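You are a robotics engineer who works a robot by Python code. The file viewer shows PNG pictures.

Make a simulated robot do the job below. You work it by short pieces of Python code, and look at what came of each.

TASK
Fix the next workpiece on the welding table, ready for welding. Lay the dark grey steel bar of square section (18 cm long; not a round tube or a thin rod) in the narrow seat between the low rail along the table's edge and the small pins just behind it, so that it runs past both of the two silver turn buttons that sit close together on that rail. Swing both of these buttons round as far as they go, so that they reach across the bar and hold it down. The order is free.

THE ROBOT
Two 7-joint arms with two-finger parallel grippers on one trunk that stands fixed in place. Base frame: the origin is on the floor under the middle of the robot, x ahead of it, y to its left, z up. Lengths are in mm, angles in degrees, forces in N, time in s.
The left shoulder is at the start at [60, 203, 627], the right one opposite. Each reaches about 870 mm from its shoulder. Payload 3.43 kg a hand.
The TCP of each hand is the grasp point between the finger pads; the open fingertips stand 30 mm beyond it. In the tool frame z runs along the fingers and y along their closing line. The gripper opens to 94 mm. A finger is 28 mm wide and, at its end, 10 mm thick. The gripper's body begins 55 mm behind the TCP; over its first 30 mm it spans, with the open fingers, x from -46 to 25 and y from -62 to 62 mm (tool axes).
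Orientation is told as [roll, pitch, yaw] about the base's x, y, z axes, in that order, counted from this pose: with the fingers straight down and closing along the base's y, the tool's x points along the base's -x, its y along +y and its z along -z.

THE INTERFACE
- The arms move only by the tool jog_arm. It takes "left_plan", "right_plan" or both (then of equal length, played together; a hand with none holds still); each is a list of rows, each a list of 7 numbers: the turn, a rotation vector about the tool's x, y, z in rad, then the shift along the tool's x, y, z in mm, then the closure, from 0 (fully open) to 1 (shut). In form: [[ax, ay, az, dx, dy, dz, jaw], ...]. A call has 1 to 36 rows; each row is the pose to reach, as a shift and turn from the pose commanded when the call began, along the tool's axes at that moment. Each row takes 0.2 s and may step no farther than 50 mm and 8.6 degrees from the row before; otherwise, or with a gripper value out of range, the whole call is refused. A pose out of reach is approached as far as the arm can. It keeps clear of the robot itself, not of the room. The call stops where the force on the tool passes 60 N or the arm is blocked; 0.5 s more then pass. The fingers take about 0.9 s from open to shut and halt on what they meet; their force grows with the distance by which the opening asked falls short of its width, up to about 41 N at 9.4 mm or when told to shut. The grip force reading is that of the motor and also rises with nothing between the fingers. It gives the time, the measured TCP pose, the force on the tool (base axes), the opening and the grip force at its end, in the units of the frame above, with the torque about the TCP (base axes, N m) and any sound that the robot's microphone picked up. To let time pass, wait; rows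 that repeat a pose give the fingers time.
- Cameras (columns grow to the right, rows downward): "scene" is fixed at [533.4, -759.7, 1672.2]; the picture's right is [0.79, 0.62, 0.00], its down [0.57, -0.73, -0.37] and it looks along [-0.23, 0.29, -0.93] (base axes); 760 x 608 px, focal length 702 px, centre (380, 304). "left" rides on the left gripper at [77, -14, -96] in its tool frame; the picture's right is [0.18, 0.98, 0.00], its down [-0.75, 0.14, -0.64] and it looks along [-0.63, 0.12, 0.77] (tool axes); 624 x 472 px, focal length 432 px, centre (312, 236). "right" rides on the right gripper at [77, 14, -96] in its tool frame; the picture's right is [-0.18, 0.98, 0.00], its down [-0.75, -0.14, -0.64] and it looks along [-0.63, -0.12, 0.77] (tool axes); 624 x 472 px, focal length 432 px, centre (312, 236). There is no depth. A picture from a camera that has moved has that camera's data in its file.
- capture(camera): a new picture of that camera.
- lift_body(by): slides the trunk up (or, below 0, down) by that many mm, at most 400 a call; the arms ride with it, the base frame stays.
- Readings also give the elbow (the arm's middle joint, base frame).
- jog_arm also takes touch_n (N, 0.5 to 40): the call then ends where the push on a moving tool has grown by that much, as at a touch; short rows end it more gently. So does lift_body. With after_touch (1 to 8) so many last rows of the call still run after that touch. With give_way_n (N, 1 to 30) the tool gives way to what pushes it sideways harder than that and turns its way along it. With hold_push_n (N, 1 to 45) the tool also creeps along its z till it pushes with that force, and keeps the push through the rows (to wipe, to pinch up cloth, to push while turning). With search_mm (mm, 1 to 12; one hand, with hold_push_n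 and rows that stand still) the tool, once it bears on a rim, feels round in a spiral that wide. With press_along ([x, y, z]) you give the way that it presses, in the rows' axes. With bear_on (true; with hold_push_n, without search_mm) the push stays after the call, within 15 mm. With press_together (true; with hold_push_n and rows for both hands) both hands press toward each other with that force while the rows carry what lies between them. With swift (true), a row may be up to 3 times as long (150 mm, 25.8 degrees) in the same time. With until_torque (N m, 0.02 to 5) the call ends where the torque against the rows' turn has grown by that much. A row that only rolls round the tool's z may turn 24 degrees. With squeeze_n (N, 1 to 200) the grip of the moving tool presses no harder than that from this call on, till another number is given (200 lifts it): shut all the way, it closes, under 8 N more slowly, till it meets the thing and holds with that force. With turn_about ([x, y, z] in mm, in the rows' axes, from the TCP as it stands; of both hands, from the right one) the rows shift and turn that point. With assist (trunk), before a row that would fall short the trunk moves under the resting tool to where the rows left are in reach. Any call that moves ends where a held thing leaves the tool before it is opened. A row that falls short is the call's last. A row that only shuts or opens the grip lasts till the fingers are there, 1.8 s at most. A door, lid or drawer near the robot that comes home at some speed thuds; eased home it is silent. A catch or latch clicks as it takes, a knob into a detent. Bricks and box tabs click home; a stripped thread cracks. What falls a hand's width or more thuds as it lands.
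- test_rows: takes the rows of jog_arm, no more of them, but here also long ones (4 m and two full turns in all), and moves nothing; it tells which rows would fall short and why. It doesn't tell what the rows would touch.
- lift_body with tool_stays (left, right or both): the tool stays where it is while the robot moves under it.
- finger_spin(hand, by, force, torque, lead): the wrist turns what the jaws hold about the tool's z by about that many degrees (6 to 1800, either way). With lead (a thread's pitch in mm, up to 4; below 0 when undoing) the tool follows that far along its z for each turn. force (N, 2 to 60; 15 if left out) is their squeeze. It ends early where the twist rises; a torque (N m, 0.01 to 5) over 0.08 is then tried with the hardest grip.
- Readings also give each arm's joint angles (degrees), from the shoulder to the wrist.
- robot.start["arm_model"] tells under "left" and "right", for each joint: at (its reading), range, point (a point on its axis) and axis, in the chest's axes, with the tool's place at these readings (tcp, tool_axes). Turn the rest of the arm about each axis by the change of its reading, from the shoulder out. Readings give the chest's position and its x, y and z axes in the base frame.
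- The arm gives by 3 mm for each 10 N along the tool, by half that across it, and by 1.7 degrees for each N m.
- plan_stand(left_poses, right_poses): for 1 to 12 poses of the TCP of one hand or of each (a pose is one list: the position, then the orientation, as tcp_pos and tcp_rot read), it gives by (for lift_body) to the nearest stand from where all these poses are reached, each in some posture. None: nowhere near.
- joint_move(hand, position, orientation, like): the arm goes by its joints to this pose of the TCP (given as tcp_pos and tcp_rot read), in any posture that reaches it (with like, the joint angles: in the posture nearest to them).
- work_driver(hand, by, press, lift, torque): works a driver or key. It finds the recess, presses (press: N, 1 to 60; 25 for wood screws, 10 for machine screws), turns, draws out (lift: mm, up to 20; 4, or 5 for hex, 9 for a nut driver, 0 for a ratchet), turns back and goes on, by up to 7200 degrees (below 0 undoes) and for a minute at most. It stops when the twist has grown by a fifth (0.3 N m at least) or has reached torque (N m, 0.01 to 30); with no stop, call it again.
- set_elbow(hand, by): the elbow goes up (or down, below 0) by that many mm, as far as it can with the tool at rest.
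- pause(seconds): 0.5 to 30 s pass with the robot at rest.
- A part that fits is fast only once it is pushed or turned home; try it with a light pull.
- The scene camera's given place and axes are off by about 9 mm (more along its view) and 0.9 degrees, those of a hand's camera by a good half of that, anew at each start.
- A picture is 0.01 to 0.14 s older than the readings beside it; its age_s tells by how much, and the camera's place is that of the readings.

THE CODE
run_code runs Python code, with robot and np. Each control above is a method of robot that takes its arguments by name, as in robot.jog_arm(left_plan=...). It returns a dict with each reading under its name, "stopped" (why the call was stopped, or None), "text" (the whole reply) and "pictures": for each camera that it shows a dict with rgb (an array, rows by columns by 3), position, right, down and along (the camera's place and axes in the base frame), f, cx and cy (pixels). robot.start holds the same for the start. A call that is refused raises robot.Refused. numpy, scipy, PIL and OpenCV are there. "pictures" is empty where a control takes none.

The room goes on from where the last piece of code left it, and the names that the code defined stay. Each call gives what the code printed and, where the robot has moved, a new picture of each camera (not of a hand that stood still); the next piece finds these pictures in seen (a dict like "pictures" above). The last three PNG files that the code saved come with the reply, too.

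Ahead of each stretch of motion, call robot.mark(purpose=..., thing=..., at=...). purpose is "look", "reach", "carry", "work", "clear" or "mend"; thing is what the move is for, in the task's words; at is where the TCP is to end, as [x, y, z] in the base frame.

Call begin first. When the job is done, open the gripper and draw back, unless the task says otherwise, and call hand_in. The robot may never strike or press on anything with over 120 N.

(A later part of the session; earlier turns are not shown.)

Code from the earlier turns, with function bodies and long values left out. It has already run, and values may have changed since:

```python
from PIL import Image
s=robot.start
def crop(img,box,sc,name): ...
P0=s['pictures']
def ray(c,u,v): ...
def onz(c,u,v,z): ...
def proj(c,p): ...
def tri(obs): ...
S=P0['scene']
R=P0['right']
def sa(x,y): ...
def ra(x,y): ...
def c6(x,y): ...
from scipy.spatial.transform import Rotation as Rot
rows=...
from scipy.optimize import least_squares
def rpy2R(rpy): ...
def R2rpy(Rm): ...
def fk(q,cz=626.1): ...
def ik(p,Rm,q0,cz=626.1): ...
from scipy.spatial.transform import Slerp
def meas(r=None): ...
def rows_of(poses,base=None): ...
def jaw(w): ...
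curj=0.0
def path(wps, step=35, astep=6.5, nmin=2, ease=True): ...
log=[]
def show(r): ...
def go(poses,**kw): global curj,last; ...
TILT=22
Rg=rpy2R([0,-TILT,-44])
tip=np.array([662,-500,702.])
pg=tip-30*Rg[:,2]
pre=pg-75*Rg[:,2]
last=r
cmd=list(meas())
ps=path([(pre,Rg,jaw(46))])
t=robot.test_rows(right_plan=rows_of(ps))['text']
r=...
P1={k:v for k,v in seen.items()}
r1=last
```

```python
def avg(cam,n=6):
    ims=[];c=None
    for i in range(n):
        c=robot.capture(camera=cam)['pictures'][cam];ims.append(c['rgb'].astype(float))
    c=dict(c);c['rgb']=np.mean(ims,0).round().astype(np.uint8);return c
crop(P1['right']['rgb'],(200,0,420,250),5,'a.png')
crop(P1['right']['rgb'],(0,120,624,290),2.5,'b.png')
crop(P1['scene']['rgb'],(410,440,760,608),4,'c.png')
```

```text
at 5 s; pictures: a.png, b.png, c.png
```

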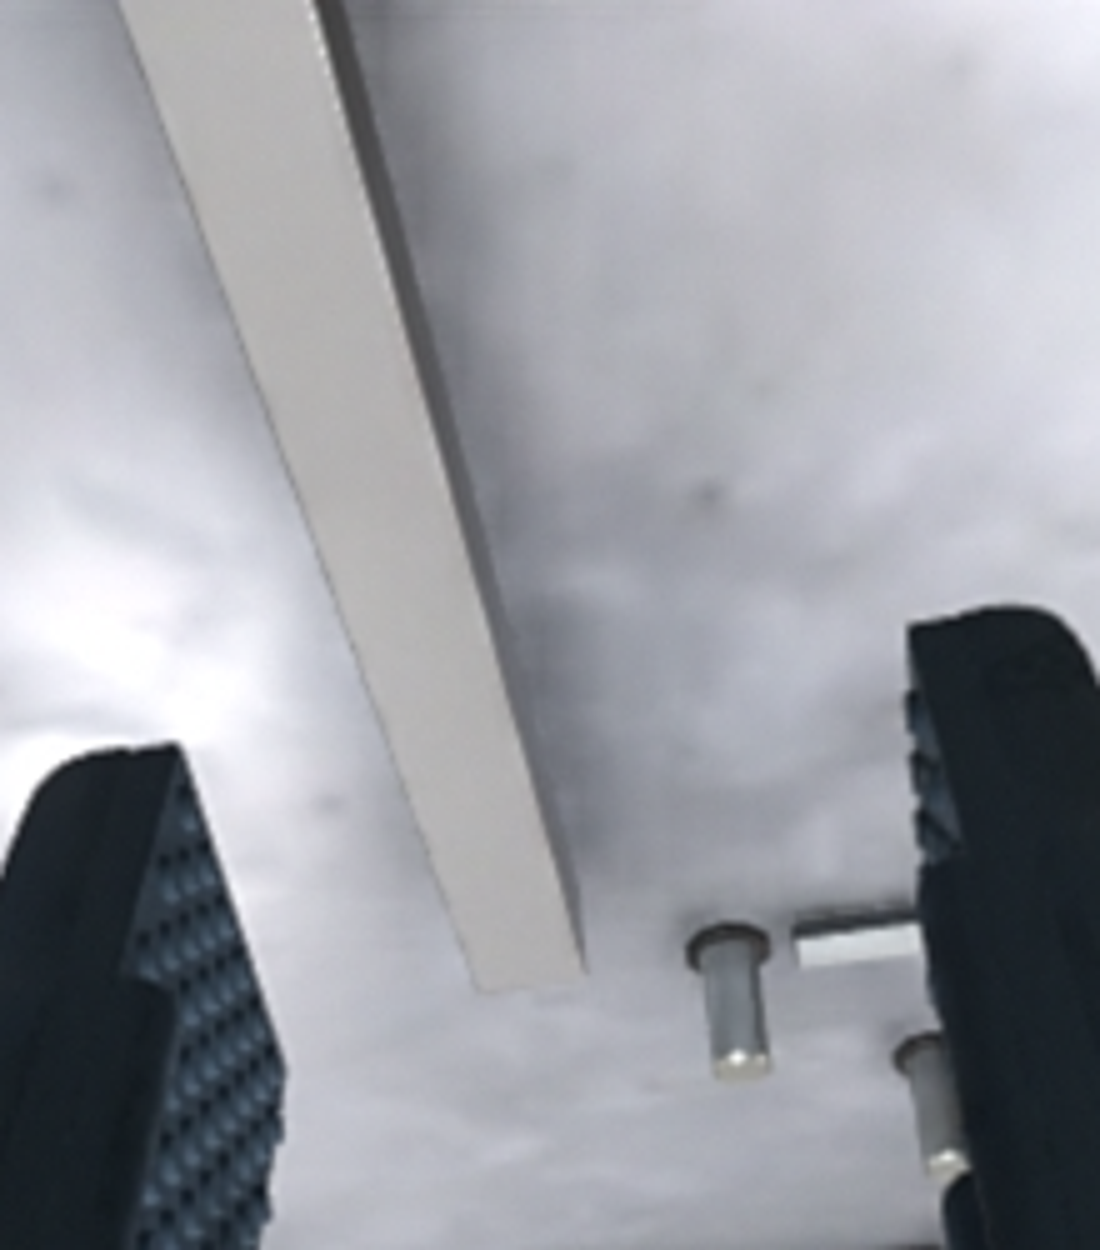

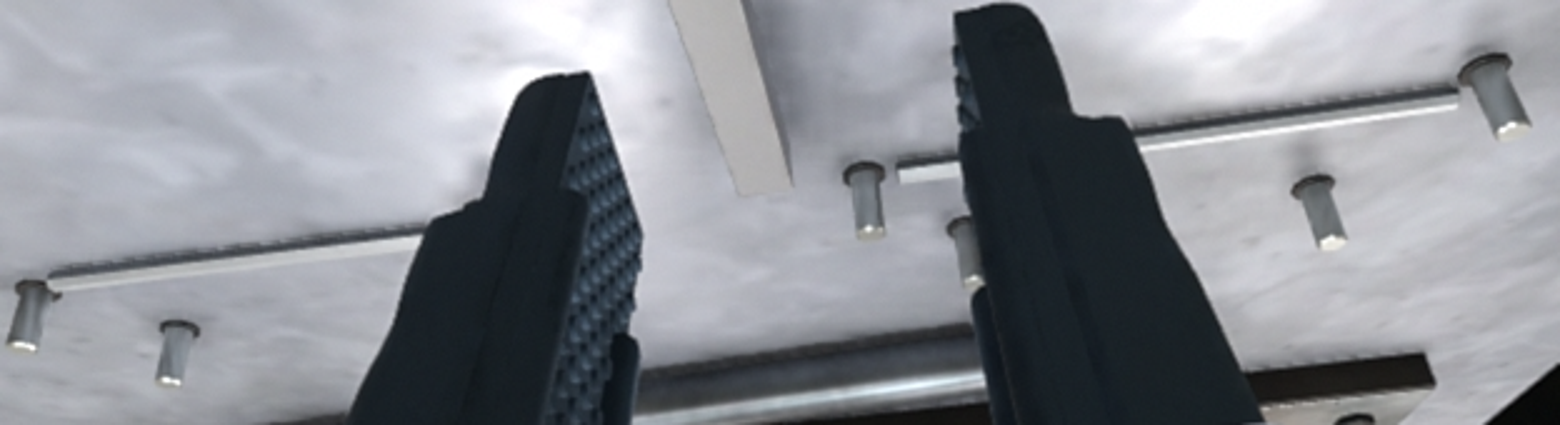

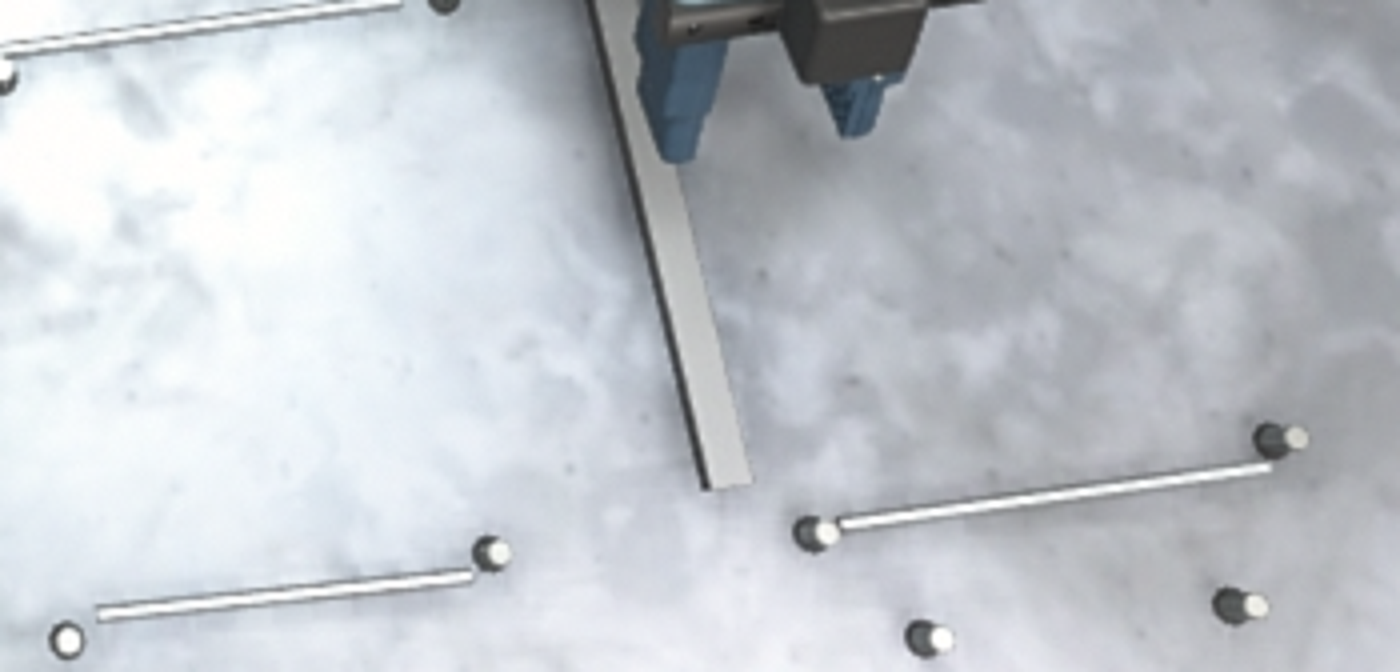

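```python
def camR(c): 
    A=np.array([c['right'],c['down'],c['along']]).T;u,_,vt=np.linalg.svd(A);return u@vt
poses={0:meas(s),1:meas(r1)}
pT,RT=poses[0]; mount_p=RT.T@(R['position']-pT); mount_R=RT.T@camR(R)
pT,RT=poses[1]; print(mount_p,RT.T@(P1['right']['position']-pT))
def mk(p,Rm,c): return dict(position=p,right=Rm[:,0],down=Rm[:,1],along=Rm[:,2],f=c['f'],cx=c['cx'],cy=c['cy'])
def rv(v): return Rot.from_rotvec(np.radians(v)).as_matrix()
class BA:
    def __init__(s): s.v={};s.fs=[]
    def var(s,n,x,sig=None): s.v[n]=(np.atleast_1d(np.array(x,float)),sig)
    def unpack(s,x):
        d={};i=0
        for n,(x0,_) in s.v.items(): d[n]=x[i:i+len(x0)] if len(x0)>1 else x[i];i+=len(x0)
        d['S']=mk(S['position']+d['sp'],rv(d['sr'])@SR,S)
        mp=mount_p+d['hp'];mR=rv(d['hr'])@mount_R;d['H']=mk(mp,mR,R)
        for k,(p,Rm) in poses.items():
            p=p+d['pp%d'%k];Rm=rv(d['pr%d'%k])@Rm;d['T%d'%k]=(p,Rm);d[k]=mk(p+Rm@mp,Rm@mR,R)
        return d
    def res(s,x):
        d=s.unpack(x)
        return np.concatenate([np.atleast_1d(f(d))/sg for _,f,sg in s.fs]+[np.atleast_1d((d[n]-x0)/sg) for n,(x0,sg) in s.v.items() if sg is not None])
    def pt(s,name,cam,uv,fn,sg=None):
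        sg=sg or (0.35 if cam=='S' else 0.7);s.fs.append((f'{name}@{cam}',lambda d:proj(d[cam],fn(d))-uv,sg))
    def ln(s,name,cam,uv,fa,fb,sg=None):
        sg=sg or (0.35 if cam=='S' else 0.7)
        def f(d):
            c=d[cam];o,r=ray(c,*uv);n=np.cross(fa(d)-o,fb(d)-o);n/=np.linalg.norm(n)
            return (n@r)/(r@c['along'])*c['f']/np.hypot(n@c['right'],n@c['down'])
        s.fs.append((f'{name}@{cam}',f,sg))
    def solve(s,verbose=True):
        x0=np.concatenate([v[0] for v in s.v.values()]);r=least_squares(s.res,x0,loss='soft_l1',f_scale=2);d=s.unpack(r.x)
        sd=np.sqrt(np.diag(np.linalg.pinv(r.jac.T@r.jac)));i=0
        for n,(x,_) in s.v.items():
            if verbose and not n.startswith('_'): print(n,np.round(d[n],2),'+-',sd[i:i+len(x)].round(2))
            i+=len(x)
        print('cost',r.cost,'big:',[(n,np.round(f(d),1)) for n,f,sg in s.fs if np.abs(f(d)).max()>1.8*sg]);return d
def c4(x0,y0,sc): return lambda x,y:np.array([x0+x/sc,y0+y/sc])
def barpt(u,v,w):
    def f(d):
        a=np.radians(d['bar'][2]);e=np.array([np.cos(a),np.sin(a)]);n=np.array([-e[1],e[0]])
        return np.r_[d['bar'][:2]+e*u+n*v*d['bw']/2,d['zt']+w*d['bw']]
    return f
def railpt(u,n_,z):  # u along the rail, n_ inward from the inner edge, z over the table
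    def f(d):
        a=np.radians(d['rail'][1]);e=np.array([np.cos(a),np.sin(a)]);n=np.array([e[1],-e[0]])
        g=lambda q:q(d) if callable(q) else q
        return np.r_[np.array([225.,-672])+e*g(u)+n*(g(n_)+d['rail'][0]),d['zt']+g(z)]
    return f
def build():
    b=BA()
    b.var('sp',[0,0,0],np.array([6,6,10.]));b.var('sr',[0,0,0],0.6);b.var('hp',[0,0,0],3.5);b.var('hr',[0,0,0],0.4)
    for k in poses: b.var('pp%d'%k,[0,0,0],0.6);b.var('pr%d'%k,[0,0,0],0.08)
    b.var('zt',690);b.var('ph',20);b.var('bar',[665,-503,-44]);b.var('bw',14);b.var('rail',[0,45]);b.var('rw',16);b.var('rh',12);b.var('fin',[14,0,30],np.array([.7,.7,.7]))
    sA=c4(310,370,4);rA=c4(0,150,4);sC=c4(410,440,4);hB=c4(0,120,2.5);hA=c4(200,0,5);sB=c4(500,380,4);s6=c4(150,330,6)
    pins={'p1':[('S',sA(762,201),1),(0,rA(791,656),1),('S',sA(756,212),0),(0,rA(806,596),0)],
     'p2':[('S',sA(851,268),1),(0,rA(841,748),1),('S',sA(843,278),0),(0,rA(853,690),0)],
     'p0':[('S',sA(402,349),1),(0,rA(173,517),1)],
     'q1':[('S',sC(826,535),1),('S',sC(813,533),0),(1,hA(742,1065),1),(1,hA(729,947),0)],
     'q2':[('S',sC(940,639),1),(1,hA(948,1163),1)],
     'q3':[('S',sC(1255,606),1),('S',sC(1232,605),0),(1,hB(1332,243),1),(1,hB(1314,187),0)],
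     'q4':[('S',sC(1296,438),1),('S',sC(1272,440),0),(1,hB(1513,131),1),(1,hB(1485,69),0)],
     'q5':[('S',sC(68,641),1),(1,hB(23,346),1),(1,hB(33,288),0)]}
    for n,ob in pins.items():
        b.var('_'+n,onz(S,*ob[0][1],710)[:2])
        for cam,uv,top in ob: b.pt(n+str(top),cam,uv,lambda d,n=n,top=top:np.r_[d['_'+n],d['zt']+(d['ph'] if top else 0.5)])
    b.pt('barfar-','S',sC(711,489),barpt(90,-1,1));b.pt('barfar+','S',sC(753,484),barpt(90,1,1))
    b.pt('barnear-','S',sA(980,217),barpt(-90,-1,1));b.pt('barnear+','S',sA(1020,213),barpt(-90,1,1))
    b.pt('barfar-',1,hA(476,993),barpt(90,-1,1));b.pt('barfar+',1,hA(587,975),barpt(90,1,1))
    b.ln('bl',1,hA(119,0),barpt(-90,-1,1),barpt(90,-1,1));b.ln('br',1,hA(316,0),barpt(-90,1,1),barpt(90,1,1));b.ln('bb',1,hA(345,0),barpt(-90,1,0),barpt(90,1,0))
    def fp(sx,sy,w): return lambda d:np.array([sx*d['fin'][0],sy*(w/2+d['fin'][1]),d['fin'][2]])
    for uv,sx,sy,w in [(hA(179,744),1,-1,45),(hA(286,1072),-1,-1,45),(hA(908,625),1,1,45),(rA(660,42),1,-1,93.9),(rA(772,292),-1,-1,93.9),(np.array([420+167/4,80+130/4]),1,1,93.9),(np.array([420+153/4,80+440/4]),-1,1,93.9)]:
        b.pt(f'fin{sx}{sy}{w}','H',uv,fp(sx,sy,w),1.2)
    sD=c4(380,0,4)
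    for uv,sx in [(sD(120,955),1),(sD(190,990),-1)]: b.pt('sf','S',uv,lambda d,sx=sx:d['T0'][0]+d['T0'][1]@[sx*14,-54,29],1.2)
    for uv,sy in [(sC(679,162),-1),(sC(853,137),1)]: b.pt('sf1','S',uv,lambda d,sy=sy:d['T1'][0]+d['T1'][1]@[-14,sy*26.5,30],0.8)
    rw=lambda d:-d['rw'];rh=lambda d:d['rh']
    def rl(name,cam,uv,n_,z,sg=None): b.ln(name,cam,uv,railpt(-100,n_,z),railpt(400,n_,z),sg)
    b.rl=rl
    for x,v in rows.items():
        if x in(60,300): continue
        rl('rb',0,(x+.5,v[0]+.5),rw,0);rl('rt',0,(x+.5,v[1]+.5),rw,rh);rl('rf',0,(x+.5,v[2]+.5),0,rh)
    for uv in (s6(0,367),s6(1260,211)): rl('ro','S',uv,rw,rh)
    for uv in (s6(0,432),s6(1260,279)): rl('ri','S',uv,0,rh)
    b.var('sph',12,4)
    for n,uv,x in [('A',s6(171,446),(-96,7)),('B',s6(327,479),(-60,20)),('C',s6(838,414),(60,20)),('D',s6(987,345),(96,7))]:
        b.var(n,x);b.pt(n,'S',uv,railpt(lambda d,n=n:d[n][0],lambda d,n=n:d[n][1],lambda d:d['sph']))
    b.var('bh',28,5)
    for n,uv,x in [('b1',s6(344,254),(-50,-28)),('b2',s6(892,187),(77,-28))]:
        b.var(n,x);b.pt(n,'S',uv,railpt(lambda d,n=n:d[n][0],lambda d,n=n:d[n][1],lambda d:d['bh']))
    return b
D=build().solve()
```

```text
[ 76.17267175  12.6725367  -98.84523707] [ 75.74814626  14.01889594 -96.17915   ]
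Traceback (most recent call last):
  File "code11", line 92, in <module>
    D=build().solve()
  File "code11", line 32, in solve
    x0=np.concatenate([v[0] for v in s.v.values()]);r=least_squares(s.res,x0,loss='soft_l1',f_scale=2);d=s.unpack(r.x)
                                                      ~~~~~~~~~~~~~^^^^^^^^^^^^^^^^^^^^^^^^^^^^^^^^^^^
  File "code11", line 21, in res
    d=s.unpack(x)
  File "code11", line 15, in unpack
    d['S']=mk(S['position']+d['sp'],rv(d['sr'])@SR,S)
                                                ^^
NameError: name 'SR' is not defined
at 5 s; pictures: none, as the robot has not moved
```

```python
SR=camR(S)
for i in range(3):
    r=robot.capture(camera='right');print(r.get('right_tcp_pos'),r.get('right_tcp_rot'),r['pictures']['right']['position'],r['text'][:200])
mount_p=np.array([77.,14,-96])
def pose_from(c,r):
    p,Rm=meas(r);R2=camR(c)@mount_R.T;Rm=Rot.from_matrix([Rm,R2]).mean().as_matrix()
    p2=c['position']-Rm@mount_p;print('read',p,'cam',p2.round(1));return (p+p2)/2,Rm
poses={0:pose_from(R,s),1:pose_from(P1['right'],r1)}
D=build().solve()
```

```text
None None [ 566.1 -387.3  863.1] taken
None None [ 566.1 -387.3  863.1] taken
None None [ 566.1 -387.3  863.1] taken
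read [ 295.2 -340.9  882.8] cam [ 296.  -342.2  885.6]
read [ 632.8 -471.2  802.3] cam [ 633.6 -471.9  802.9]
sp [-1.52  6.35  2.22] +- [4.67 4.44 2.43]
sr [-0.3   1.32 -0.14] +- [0.28 0.27 0.16]
hp [ 0.12 -1.01  0.96] +- [0.65 0.39 0.88]
hr [ 0.15 -0.27 -0.58] +- [0.11 0.19 0.13]
pp0 [-0.1  -0.07 -0.13] +- [0.55 0.58 0.54]
pr0 [ 0.02 -0.   -0.03] +- [0.08 0.08 0.07]
pp1 [0.12 0.01 0.12] +- [0.55 0.57 0.54]
pr1 [-0.02  0.    0.02] +- [0.07 0.08 0.08]
zt 699.67 +- [1.06]
ph 18.83 +- [0.3]
bar [ 641.16 -503.76  -44.22] +- [0.73 0.75 0.19]
bw 13.69 +- [0.22]
rail [-19.1   44.87] +- [1.07 0.17]
rw 16.03 +- [0.36]
rh 11.19 +- [0.5]
fin [13.78  0.96 29.91] +- [0.22 0.26 0.67]
sph 12.0 +- [4.]
A [-112.12    8.63] +- [1.92 1.34]
B [-75.75  21.23] +- [1.73 1.29]
C [44.4  20.86] +- [1.22 1.28]
D [80.63  8.65] +- [1.11 1.33]
bh 28.0 +- [5.]
b1 [-66.46 -27.91] +- [1.85 1.81]
b2 [ 62.96 -27.84] +- [1.21 1.81]
cost 24.270425901442547 big: [('q50@1', array([1.5, 0.2])), ('fin-1193.9@H', array([-0.3, -2.9]))]
at 5 s; pictures: none, as the robot has not moved
```

```python
cmd[0]=np.array([633.3,-471.6,802.3])
TILT=18;ya=-44.2
Rg=rpy2R([0,-TILT,ya]);e=np.array([np.cos(np.radians(ya)),np.sin(np.radians(ya)),0])
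corner=np.array([641.2,-503.8,705.8])-7.3*e
pg=corner-Rg@[14,0,30]
print(pg)
ps=path([(pg-22*Rg[:,2],Rg,jaw(38)),(pg,Rg,jaw(34))],step=16)
t=robot.test_rows(right_plan=rows_of(ps))['text'];print(t)
if 'every row' in t:
    robot.mark(purpose='reach',thing='dark grey square steel bar',at=pg.round(1).tolist())
    r2=go(ps)
```

```text
[ 638.8659408  -501.53022661  738.65793341]
every row is in reach
{'stopped': None, 'time_s': 7.1, 'right_tcp_pos': [639.0, -500.9, 737.9], 'right_tcp_rot': [0.0, -17.9, -44.2], 'right_contact_force': [0.0, -0.5, 0.0], 'right_wrist_torque': [-0.03, 0.01, 0.0], 'right_grip_width': 33.4, 'right_gripper_force': 0.1, 'right_joint angles': [20.8, 39.4, 12.6, 42.6, -36.6, 78.3, 30.3], 'right_elbow': [294.3, -358.9, 883.6], 'chest position': [0.7, -1.5, 680.1]}
at 7 s; pictures: scene, right
```

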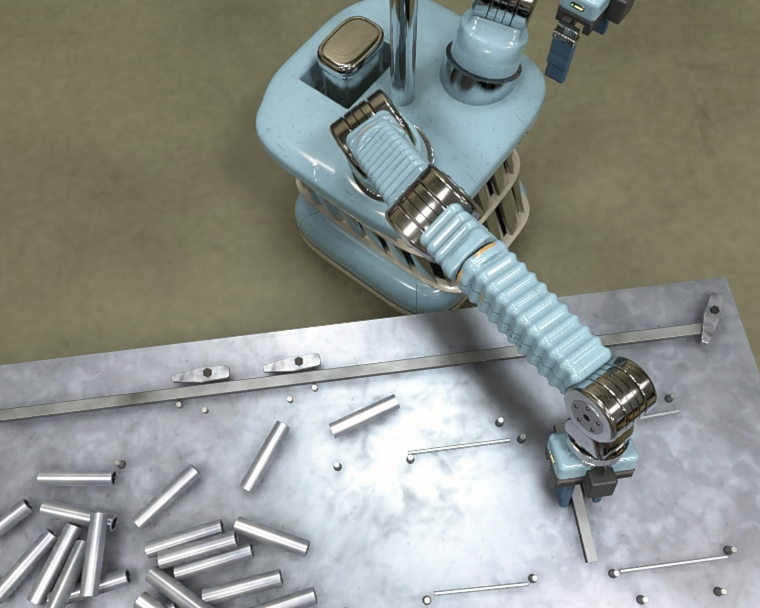

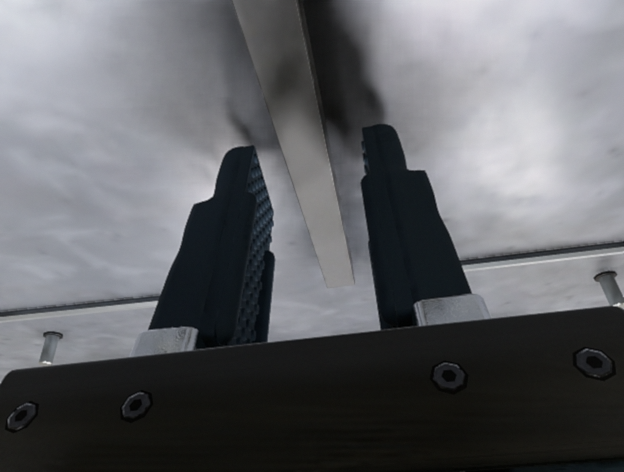

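```python
from PIL import ImageDraw
P2=dict(seen);poses[2]=pose_from(P2['right'],r2)
def hcam(pose,D):
    p,Rm=pose;H=D['H'];return mk(p+Rm@H['position'],Rm@camR(H),R)
def overlay(img,cam,box,sc,name,lines=(),pts=(),gamma=1):
    a=(255*(img/255.)**gamma).astype(np.uint8)
    im=Image.fromarray(a).crop(box);im=im.resize((int(im.width*sc),int(im.height*sc)),Image.BICUBIC);dr=ImageDraw.Draw(im)
    f=lambda p:tuple((proj(cam,p)-box[:2])*sc)
    for a,b in lines:
        for t in np.linspace(0,1,max(2,int(np.linalg.norm(b-a)/2))):
            p=a+t*(b-a)
            if (p-cam['position'])@cam['along']>5:
                x,y=f(p);dr.ellipse((x-1,y-1,x+1,y+1),fill=(255,0,0))
    for p in pts:
        x,y=f(p);dr.ellipse((x-2.5,y-2.5,x+2.5,y+2.5),fill=(0,255,0))
    im.save(name)
bl=[(barpt(-90,v,w)(D),barpt(90,v,w)(D)) for v,w in((-1,1),(1,1),(1,0))]
pp=[np.r_[D['_'+n],D['zt']+h] for n in('q1','q2','q3','q4','q5') for h in (0.5,D['ph'])]
overlay(P2['right']['rgb'],hcam(poses[2],D),(200,0,440,310),4,'a.png',bl,pp)
overlay(P2['right']['rgb'],hcam(poses[2],D),(0,220,624,380),2.5,'b.png',bl,pp)
crop(P2['right']['rgb'],(300,250,380,310),10,'c.png')
```

```text
read [ 639.  -500.9  737.9] cam [ 639.5 -501.6  739.9]
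at 7 s; pictures: a.png, b.png, c.png
```

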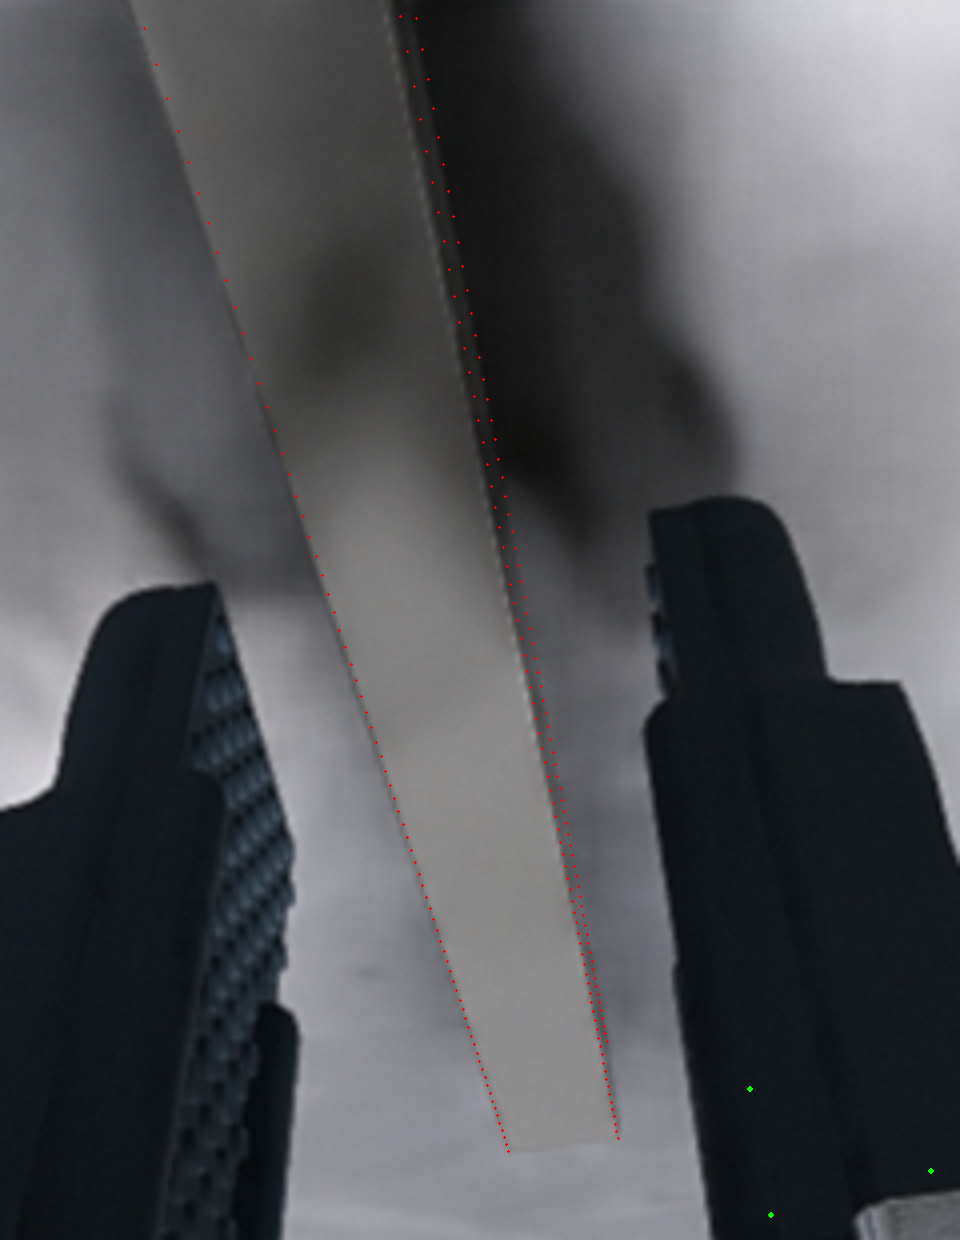

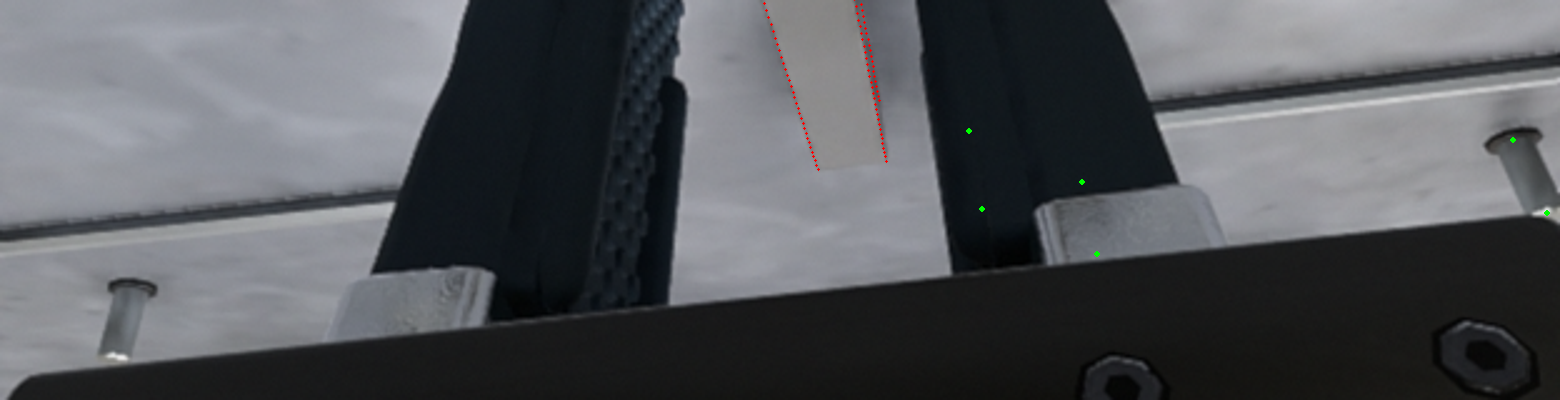

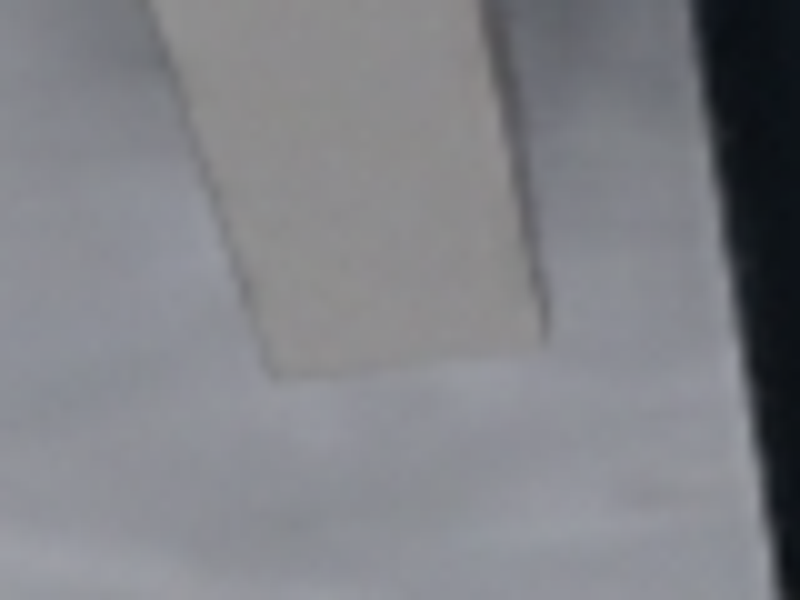

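```python
r=go([(cmd[0],cmd[1],1.0),(cmd[0],cmd[1],1.0)])
Pg=robot.capture(camera='right')['pictures']['right'];Image.fromarray(Pg['rgb']).save('a.png')
pose_g=pose_from(Pg,r)
uc=(D['A'][0]+D['D'][0])/2
seat=railpt(uc,8.6,0)(D);yr=D['rail'][1]-180
Rs=rpy2R([0,-TILT,yr])
bar_in=Rg.T@(np.array([641.2,-503.8,699.7])-np.array([639.1,-501.7,738.8]))
pseat=seat-Rs@bar_in;print(seat,bar_in,pseat)
if 9<r['right_grip_width']<16:
    robot.mark(purpose='carry',thing='dark grey square steel bar',at=(pseat+[0,0,6]).round(1).tolist())
    r3=go(path([(cmd[0]+[-3,3,18],Rg,1),(cmd[0]+[-18,10,50],Rg,1)],step=14))
```

```text
{'stopped': None, 'time_s': 7.8, 'right_tcp_pos': [638.4, -501.0, 739.9], 'right_tcp_rot': [0.0, -17.8, -44.2], 'right_contact_force': [1.0, -0.9, -0.2], 'right_mean force': [-0.41, -0.25, -0.2], 'right_wrist_torque': [0.02, 0.04, 0.0], 'right_grip_width': 13.5, 'right_gripper_force': 41.0, 'right_joint angles': [20.8, 39.6, 12.6, 42.0, -36.6, 78.6, 30.1], 'right_elbow': [293.2, -359.1, 879.5], 'chest position': [0.8, -1.5, 680.1]}
read [ 638.4 -501.   739.9] cam [ 640.6 -501.7  740.4]
[ 206.43300978 -675.66875853  699.67169592] [ 9.25834605 -0.04146556 38.10395398] [ 208.5668159  -673.60311784  738.77169592]
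{'stopped': None, 'time_s': 9.3, 'right_tcp_pos': [621.1, -490.8, 788.9], 'right_tcp_rot': [-0.1, -18.1, -44.1], 'right_contact_force': [0.3, 0.1, -3.0], 'right_wrist_torque': [0.03, 0.03, -0.01], 'right_grip_width': 13.5, 'right_gripper_force': 41.1, 'right_joint angles': [18.4, 36.0, 12.2, 40.3, -36.4, 84.0, 29.3], 'right_elbow': [281.2, -349.8, 900.6], 'chest position': [0.9, -1.6, 680.0]}
at 9 s; pictures: scene, right, a.png
```

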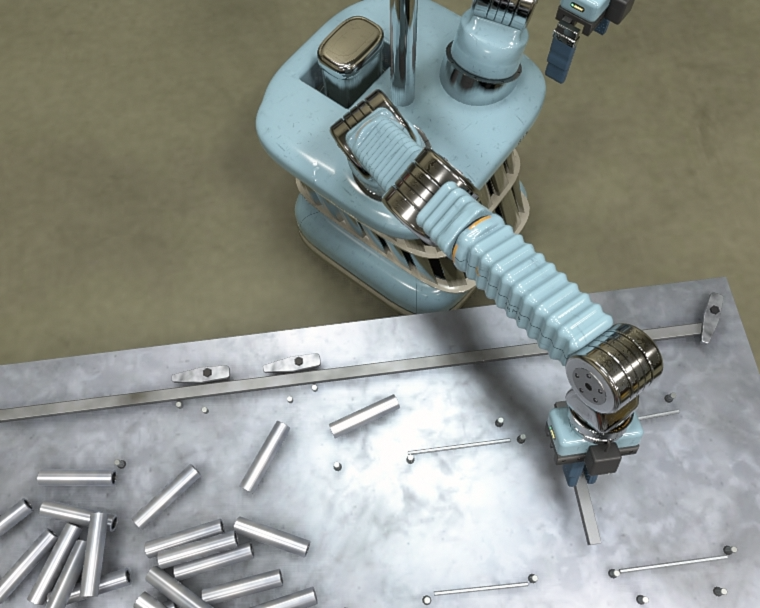

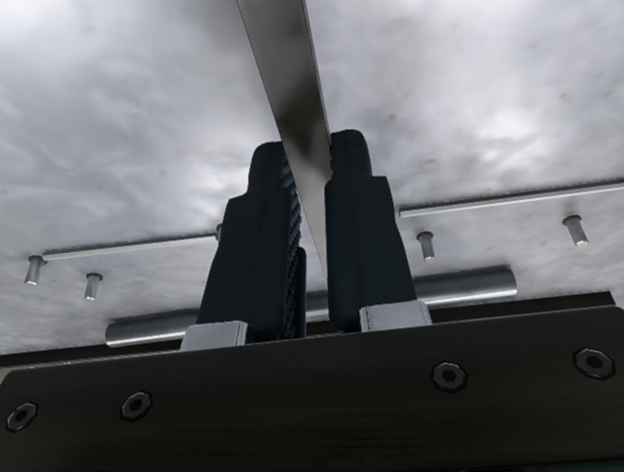

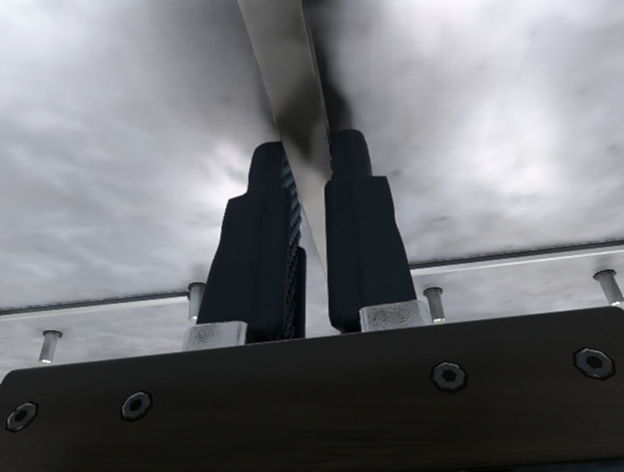

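```python
P3=dict(seen);poses[3]=pose_from(P3['right'],r3)
a=np.radians(D['rail'][1]);U=np.array([np.cos(a),np.sin(a),0]);N=np.array([U[1],-U[0],0]);Z=np.array([0,0,1.])
ps=path([(pseat+62*U+2*N+50*Z,Rs,1)],step=32,astep=6.5)
t=robot.test_rows(right_plan=rows_of(ps))['text'];print(t,len(ps))
if 'every row' in t: r4=go(ps);print(cmd[0])
```

```text
read [ 621.1 -490.8  788.9] cam [ 622.4 -492.1  789.6]
every row is in reach 16
{'stopped': None, 'time_s': 12.9, 'right_tcp_pos': [252.6, -630.0, 788.2], 'right_tcp_rot': [0.0, -18.2, -135.3], 'right_contact_force': [0.2, -0.2, -2.5], 'right_wrist_torque': [0.02, -0.02, 0.02], 'right_grip_width': 13.5, 'right_gripper_force': 41.3, 'right_joint angles': [38.2, 0.1, -8.8, 83.2, -32.0, 81.8, 91.1], 'right_elbow': [85.4, -347.3, 995.4], 'chest position': [1.0, -0.4, 681.5]}
[ 253.91775405 -631.27945532  788.77169592]
at 13 s; pictures: scene, right
```

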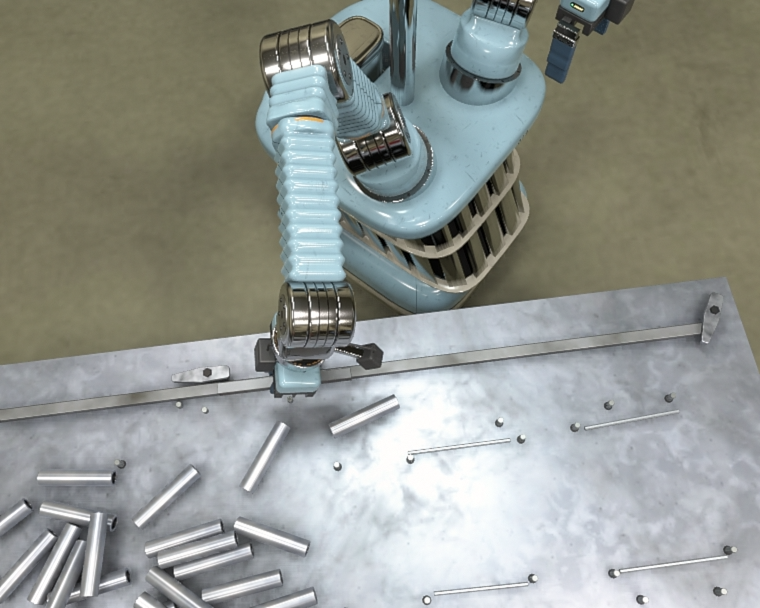

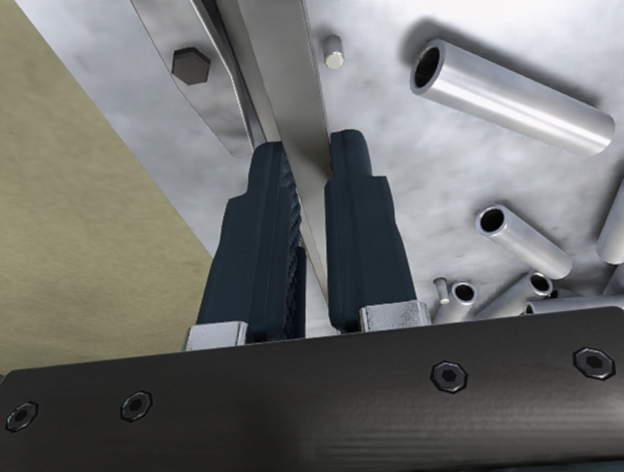

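```python
P4=dict(seen);poses[4]=pose_from(P4['right'],r4)
P4['right']=avg('right',4);P4['scene']=avg('scene',4)
def raillines(D): return [(railpt(-120,n,z)(D),railpt(140,n,z)(D)) for n,z in((0,D['rh']),(-D['rw'],D['rh']),(0,0))]
def seatpts(D): return [railpt(*D[n],h)(D) for n in 'ABCD' for h in (0,D['sph'])]+[railpt(*D[n],D['bh'])(D) for n in('b1','b2')]
overlay(P4['right']['rgb'],hcam(poses[4],D),(110,0,370,200),5,'a.png',raillines(D),seatpts(D),0.8)
overlay(P4['right']['rgb'],hcam(poses[4],D),(270,170,480,350),5,'b.png',raillines(D),seatpts(D),0.8)
crop(P4['scene']['rgb'],(100,340,380,480),5,'c.png')
```

```text
read [ 252.6 -630.   788.2] cam [ 253.4 -632.   788.8]
at 13 s; pictures: a.png, b.png, c.png
```

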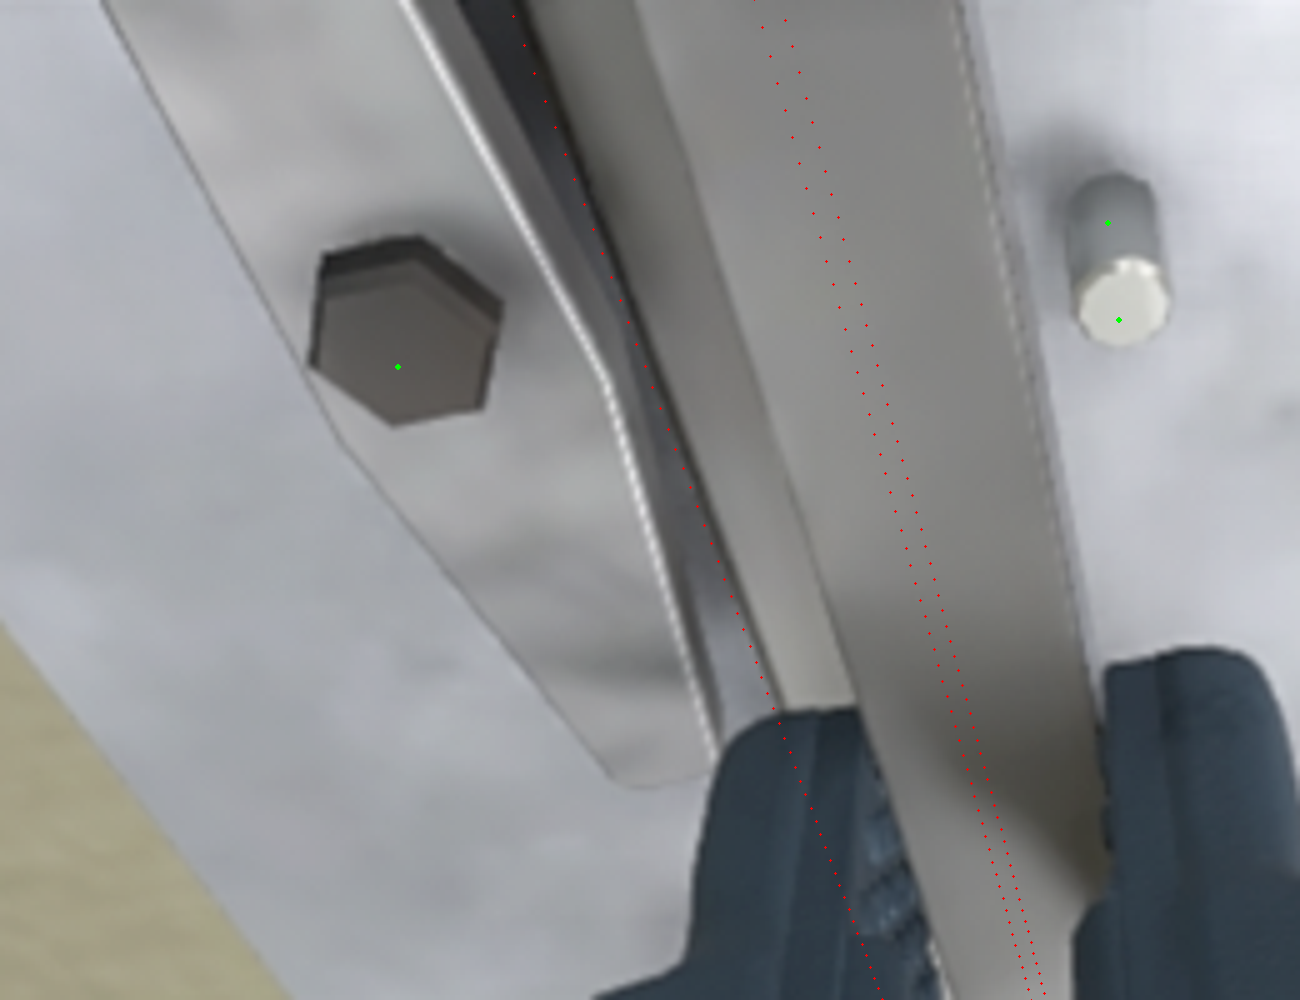

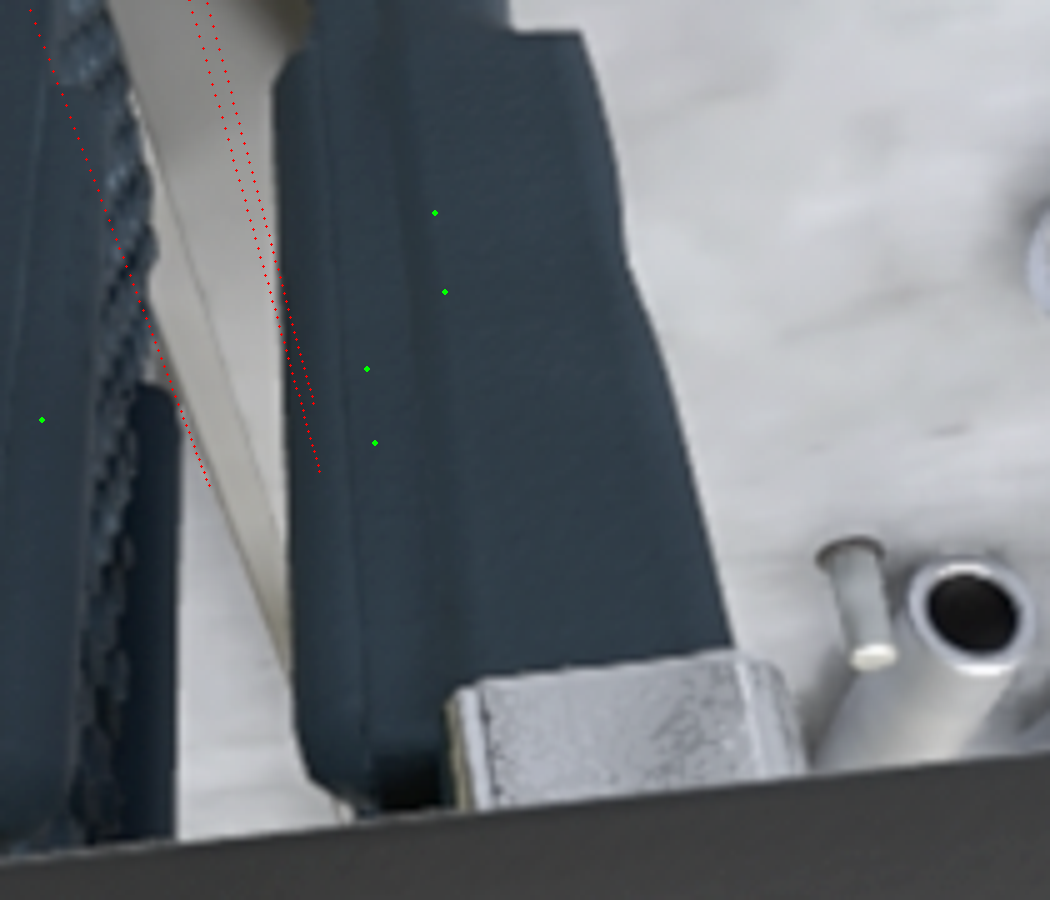

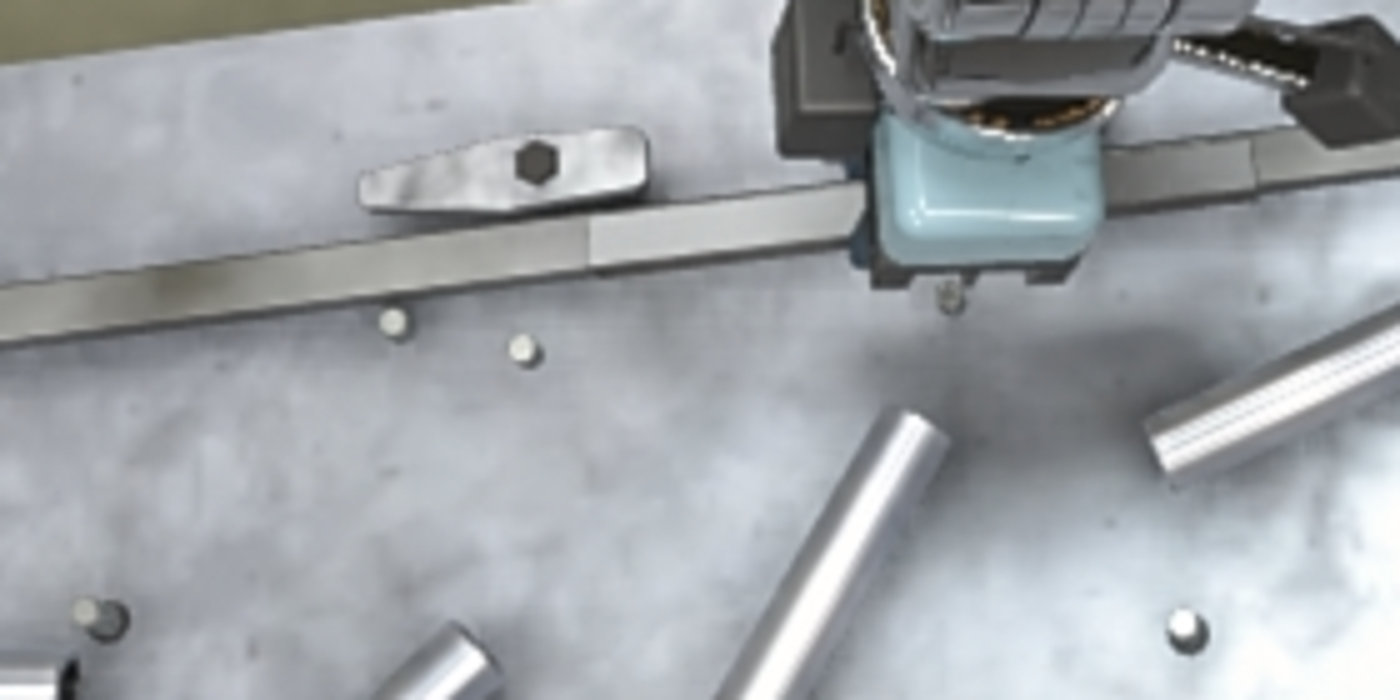

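```python
def heldpt(u,v,w,k=None):
    def f(d):
        Rb=rv(d['hbr'])@(Rg.T@Rot.from_euler('z',ya,degrees=True).as_matrix())
        p=d['hbp']+Rb@[u,v*d['bw']/2,w*d['bw']]
        return p if k is None else d['T%d'%k][0]+d['T%d'%k][1]@p
    return f
def build2():
    b=build();A5=c4(110,0,5);B5=c4(270,170,5);C5=c4(100,340,5);a2=c4(200,0,4);c2=c4(300,250,10);b2=c4(0,220,2.5)
    b.pt('barfar-',2,c2(276,381),barpt(90,-1,1));b.pt('barfar+',2,c2(547,345),barpt(90,1,1))
    b.ln('bl',2,a2(131,0),barpt(-90,-1,1),barpt(90,-1,1));b.ln('br',2,a2(390,0),barpt(-90,1,1),barpt(90,1,1))
    b.pt('q3',2,b2(1514,142),lambda d:np.r_[d['_q3'],d['zt']+.5])
    rp=lambda n,h:railpt(lambda d:d[n][0],lambda d:d[n][1],h)
    b.pt('Ct',4,A5(1123,303),rp('C',lambda d:d['sph']));b.pt('Cb',4,A5(1111,218),rp('C',0));b.pt('b2',4,A5(403,352),rp('b2',lambda d:d['bh']))
    for uv in (A5(522,0),A5(785,710),B5(287,660)): b.rl('ro',4,uv,lambda d:-d['rw'],lambda d:d['rh'])
    b.var('_f',onz(S,*C5(86,612),719)[:2])
    for cam,uv,top in [('S',C5(86,612),1),('S',C5(110,620),0),(4,B5(873,655),1),(4,B5(852,556),0)]:
        b.pt('f',cam,uv,lambda d,top=top:np.r_[d['_f'],d['zt']+(d['ph'] if top else .5)])
    b.var('hbp',bar_in,1.0);b.var('hbr',[0,0,0],0.4)
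    for uv in (A5(636,0),A5(858,705),B5(285,545)): b.ln('hl','H',uv,heldpt(-90,-1,1),heldpt(90,-1,1))
    for uv in (A5(954,0),A5(1100,740)): b.ln('hr','H',uv,heldpt(-90,1,1),heldpt(90,1,1))
    for uv,u,v in [(C5(588,217),90,-1),(C5(592,266),90,1),(C5(1249,138),-90,-1),(C5(1256,190),-90,1)]: b.pt('hb','S',uv,heldpt(u,v,1,4),0.45)
    return b
D=build2().solve()
c=D[4];pc=railpt(*D['C'],D['sph'])(D);print('pin dia',18.4*((pc-c['position'])@c['along'])/c['f'])
def toRail(p,D):
    o=railpt(0,0,0)(D);return np.array([(p-o)@(railpt(1,0,0)(D)-o),(p-o)@(railpt(0,1,0)(D)-o),p[2]-o[2]])
for u in (-90,0,90): print(toRail(heldpt(u,0,0,4)(D),D).round(2))
print(D['T4'][0],cmd[0])
```

```text
sp [0.35 6.54 2.24] +- [3.76 3.89 1.82]
sr [-0.33  1.4  -0.07] +- [0.24 0.21 0.11]
hp [-0.18 -0.85  1.02] +- [0.5  0.31 0.78]
hr [ 0.22 -0.24 -0.56] +- [0.09 0.15 0.1 ]
pp0 [-0.01 -0.15 -0.12] +- [0.52 0.51 0.52]
pr0 [ 0.01 -0.01 -0.02] +- [0.07 0.07 0.07]
pp1 [ 0.28 -0.06  0.1 ] +- [0.45 0.46 0.43]
pr1 [-0.01 -0.01  0.07] +- [0.07 0.07 0.07]
pp2 [ 0.11  0.18 -0.14] +- [0.47 0.48 0.45]
pr2 [-0.01  0.02 -0.01] +- [0.08 0.07 0.07]
pp3 [ 0.  0. -0.] +- [0.6 0.6 0.6]
pr3 [-0. -0. -0.] +- [0.08 0.08 0.08]
pp4 [-0.39 -0.03  0.15] +- [0.54 0.52 0.51]
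pr4 [-0.01  0.01 -0.03] +- [0.08 0.08 0.07]
zt 699.7 +- [0.79]
ph 18.76 +- [0.27]
bar [ 641.39 -503.94  -44.14] +- [0.58 0.62 0.14]
bw 13.56 +- [0.13]
rail [-18.43  44.94] +- [0.63 0.12]
rw 16.0 +- [0.35]
rh 11.19 +- [0.48]
fin [13.73  0.87 29.71] +- [0.21 0.24 0.67]
sph 10.6 +- [0.58]
A [-112.84    8.15] +- [1.09 0.64]
B [-76.38  20.8 ] +- [1.01 0.63]
C [44.16 20.33] +- [0.71 0.4 ]
D [80.32  8.27] +- [0.78 0.62]
bh 26.84 +- [1.24]
b1 [-67.01 -28.36] +- [1.05 0.74]
b2 [ 62.69 -28.37] +- [0.86 0.61]
hbp [ 9.24  0.08 38.63] +- [0.57 0.25 0.86]
hbr [-0.01  0.   -0.07] +- [0.38 0.37 0.2 ]
cost 30.880967482885737 big: [('q50@1', array([1.7, 0.2])), ('fin-1193.9@H', array([-0.2, -2.9])), ('sf@S', array([ 0.3, -2.3]))]
pin dia 7.089191236214159
[135.15   9.42  49.01]
[45.15  9.   49.36]
[-44.85   8.57  49.71]
[ 252.59160152 -631.04431869  788.63979882] [ 253.91775405 -631.27945532  788.77169592]
at 13 s; pictures: none, as the robot has not moved
```

```python
a=np.radians(D['rail'][1]);U=np.array([np.cos(a),np.sin(a),0]);N=np.array([U[1],-U[0],0])
Rs=rv([0,0,0.27])@Rs
p=cmd[0]-61.4*U-0.6*N
r5=go(path([(p+6*U-24*Z,Rs,1),(p-33.5*Z,Rs,1)],step=14));print(cmd[0])
```

```text
{'stopped': None, 'time_s': 14.6, 'right_tcp_pos': [209.8, -673.2, 754.0], 'right_tcp_rot': [-0.2, -18.0, -134.7], 'right_contact_force': [0.2, -0.2, -2.7], 'right_wrist_torque': [0.0, 0.01, 0.01], 'right_grip_width': 13.5, 'right_gripper_force': 40.3, 'right_joint angles': [43.8, 2.1, -14.4, 84.3, -28.7, 73.6, 82.3], 'right_elbow': [89.5, -357.6, 987.5], 'chest position': [1.0, -0.4, 681.5]}
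[ 210.03585496 -674.22941379  755.27169592]
at 15 s; pictures: scene, right
```

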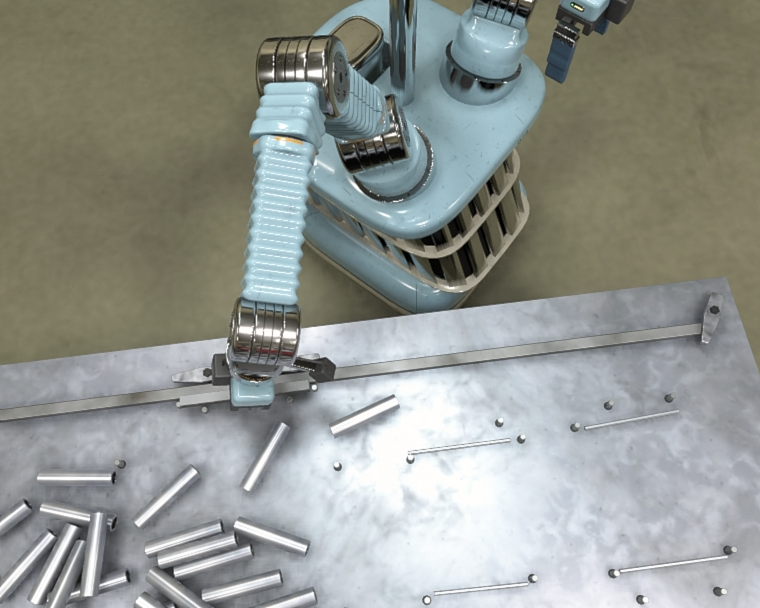

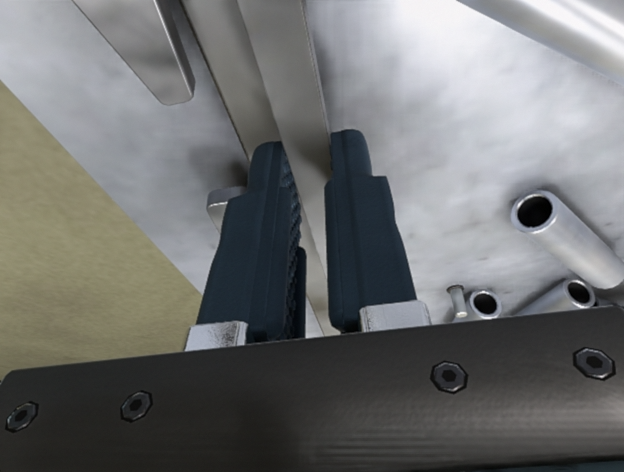

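```python
P5=dict(right=avg('right',4),scene=avg('scene',4));poses[5]=pose_from(P5['right'],r5)
def heldlines(pose,D): 
    f=lambda u,v,w:pose[0]+pose[1]@heldpt(u,v,w)(D)
    return [(f(-90,v,1),f(90,v,1)) for v in(-1,1)]+[(f(u,-1,1),f(u,1,1)) for u in(-90,90)]
for u in (-90,0,90): print(toRail(poses[5][0]+poses[5][1]@heldpt(u,0,0)(D),D).round(2))
overlay(P5['right']['rgb'],hcam(poses[5],D),(120,0,440,350),3.5,'a.png',raillines(D),seatpts(D),0.7)
crop(P5['scene']['rgb'],(160,350,340,430),8,'b.png')
overlay(P5['scene']['rgb'],D['S'],(160,350,340,430),8,'c.png',heldlines(poses[5],D),seatpts(D))
```

```text
read [ 209.8 -673.2  754. ] cam [ 210.  -674.   755.3]
[75.    8.35 15.29]
[-15.     8.91  15.37]
[-105.      9.47   15.44]
at 15 s; pictures: a.png, b.png, c.png
```

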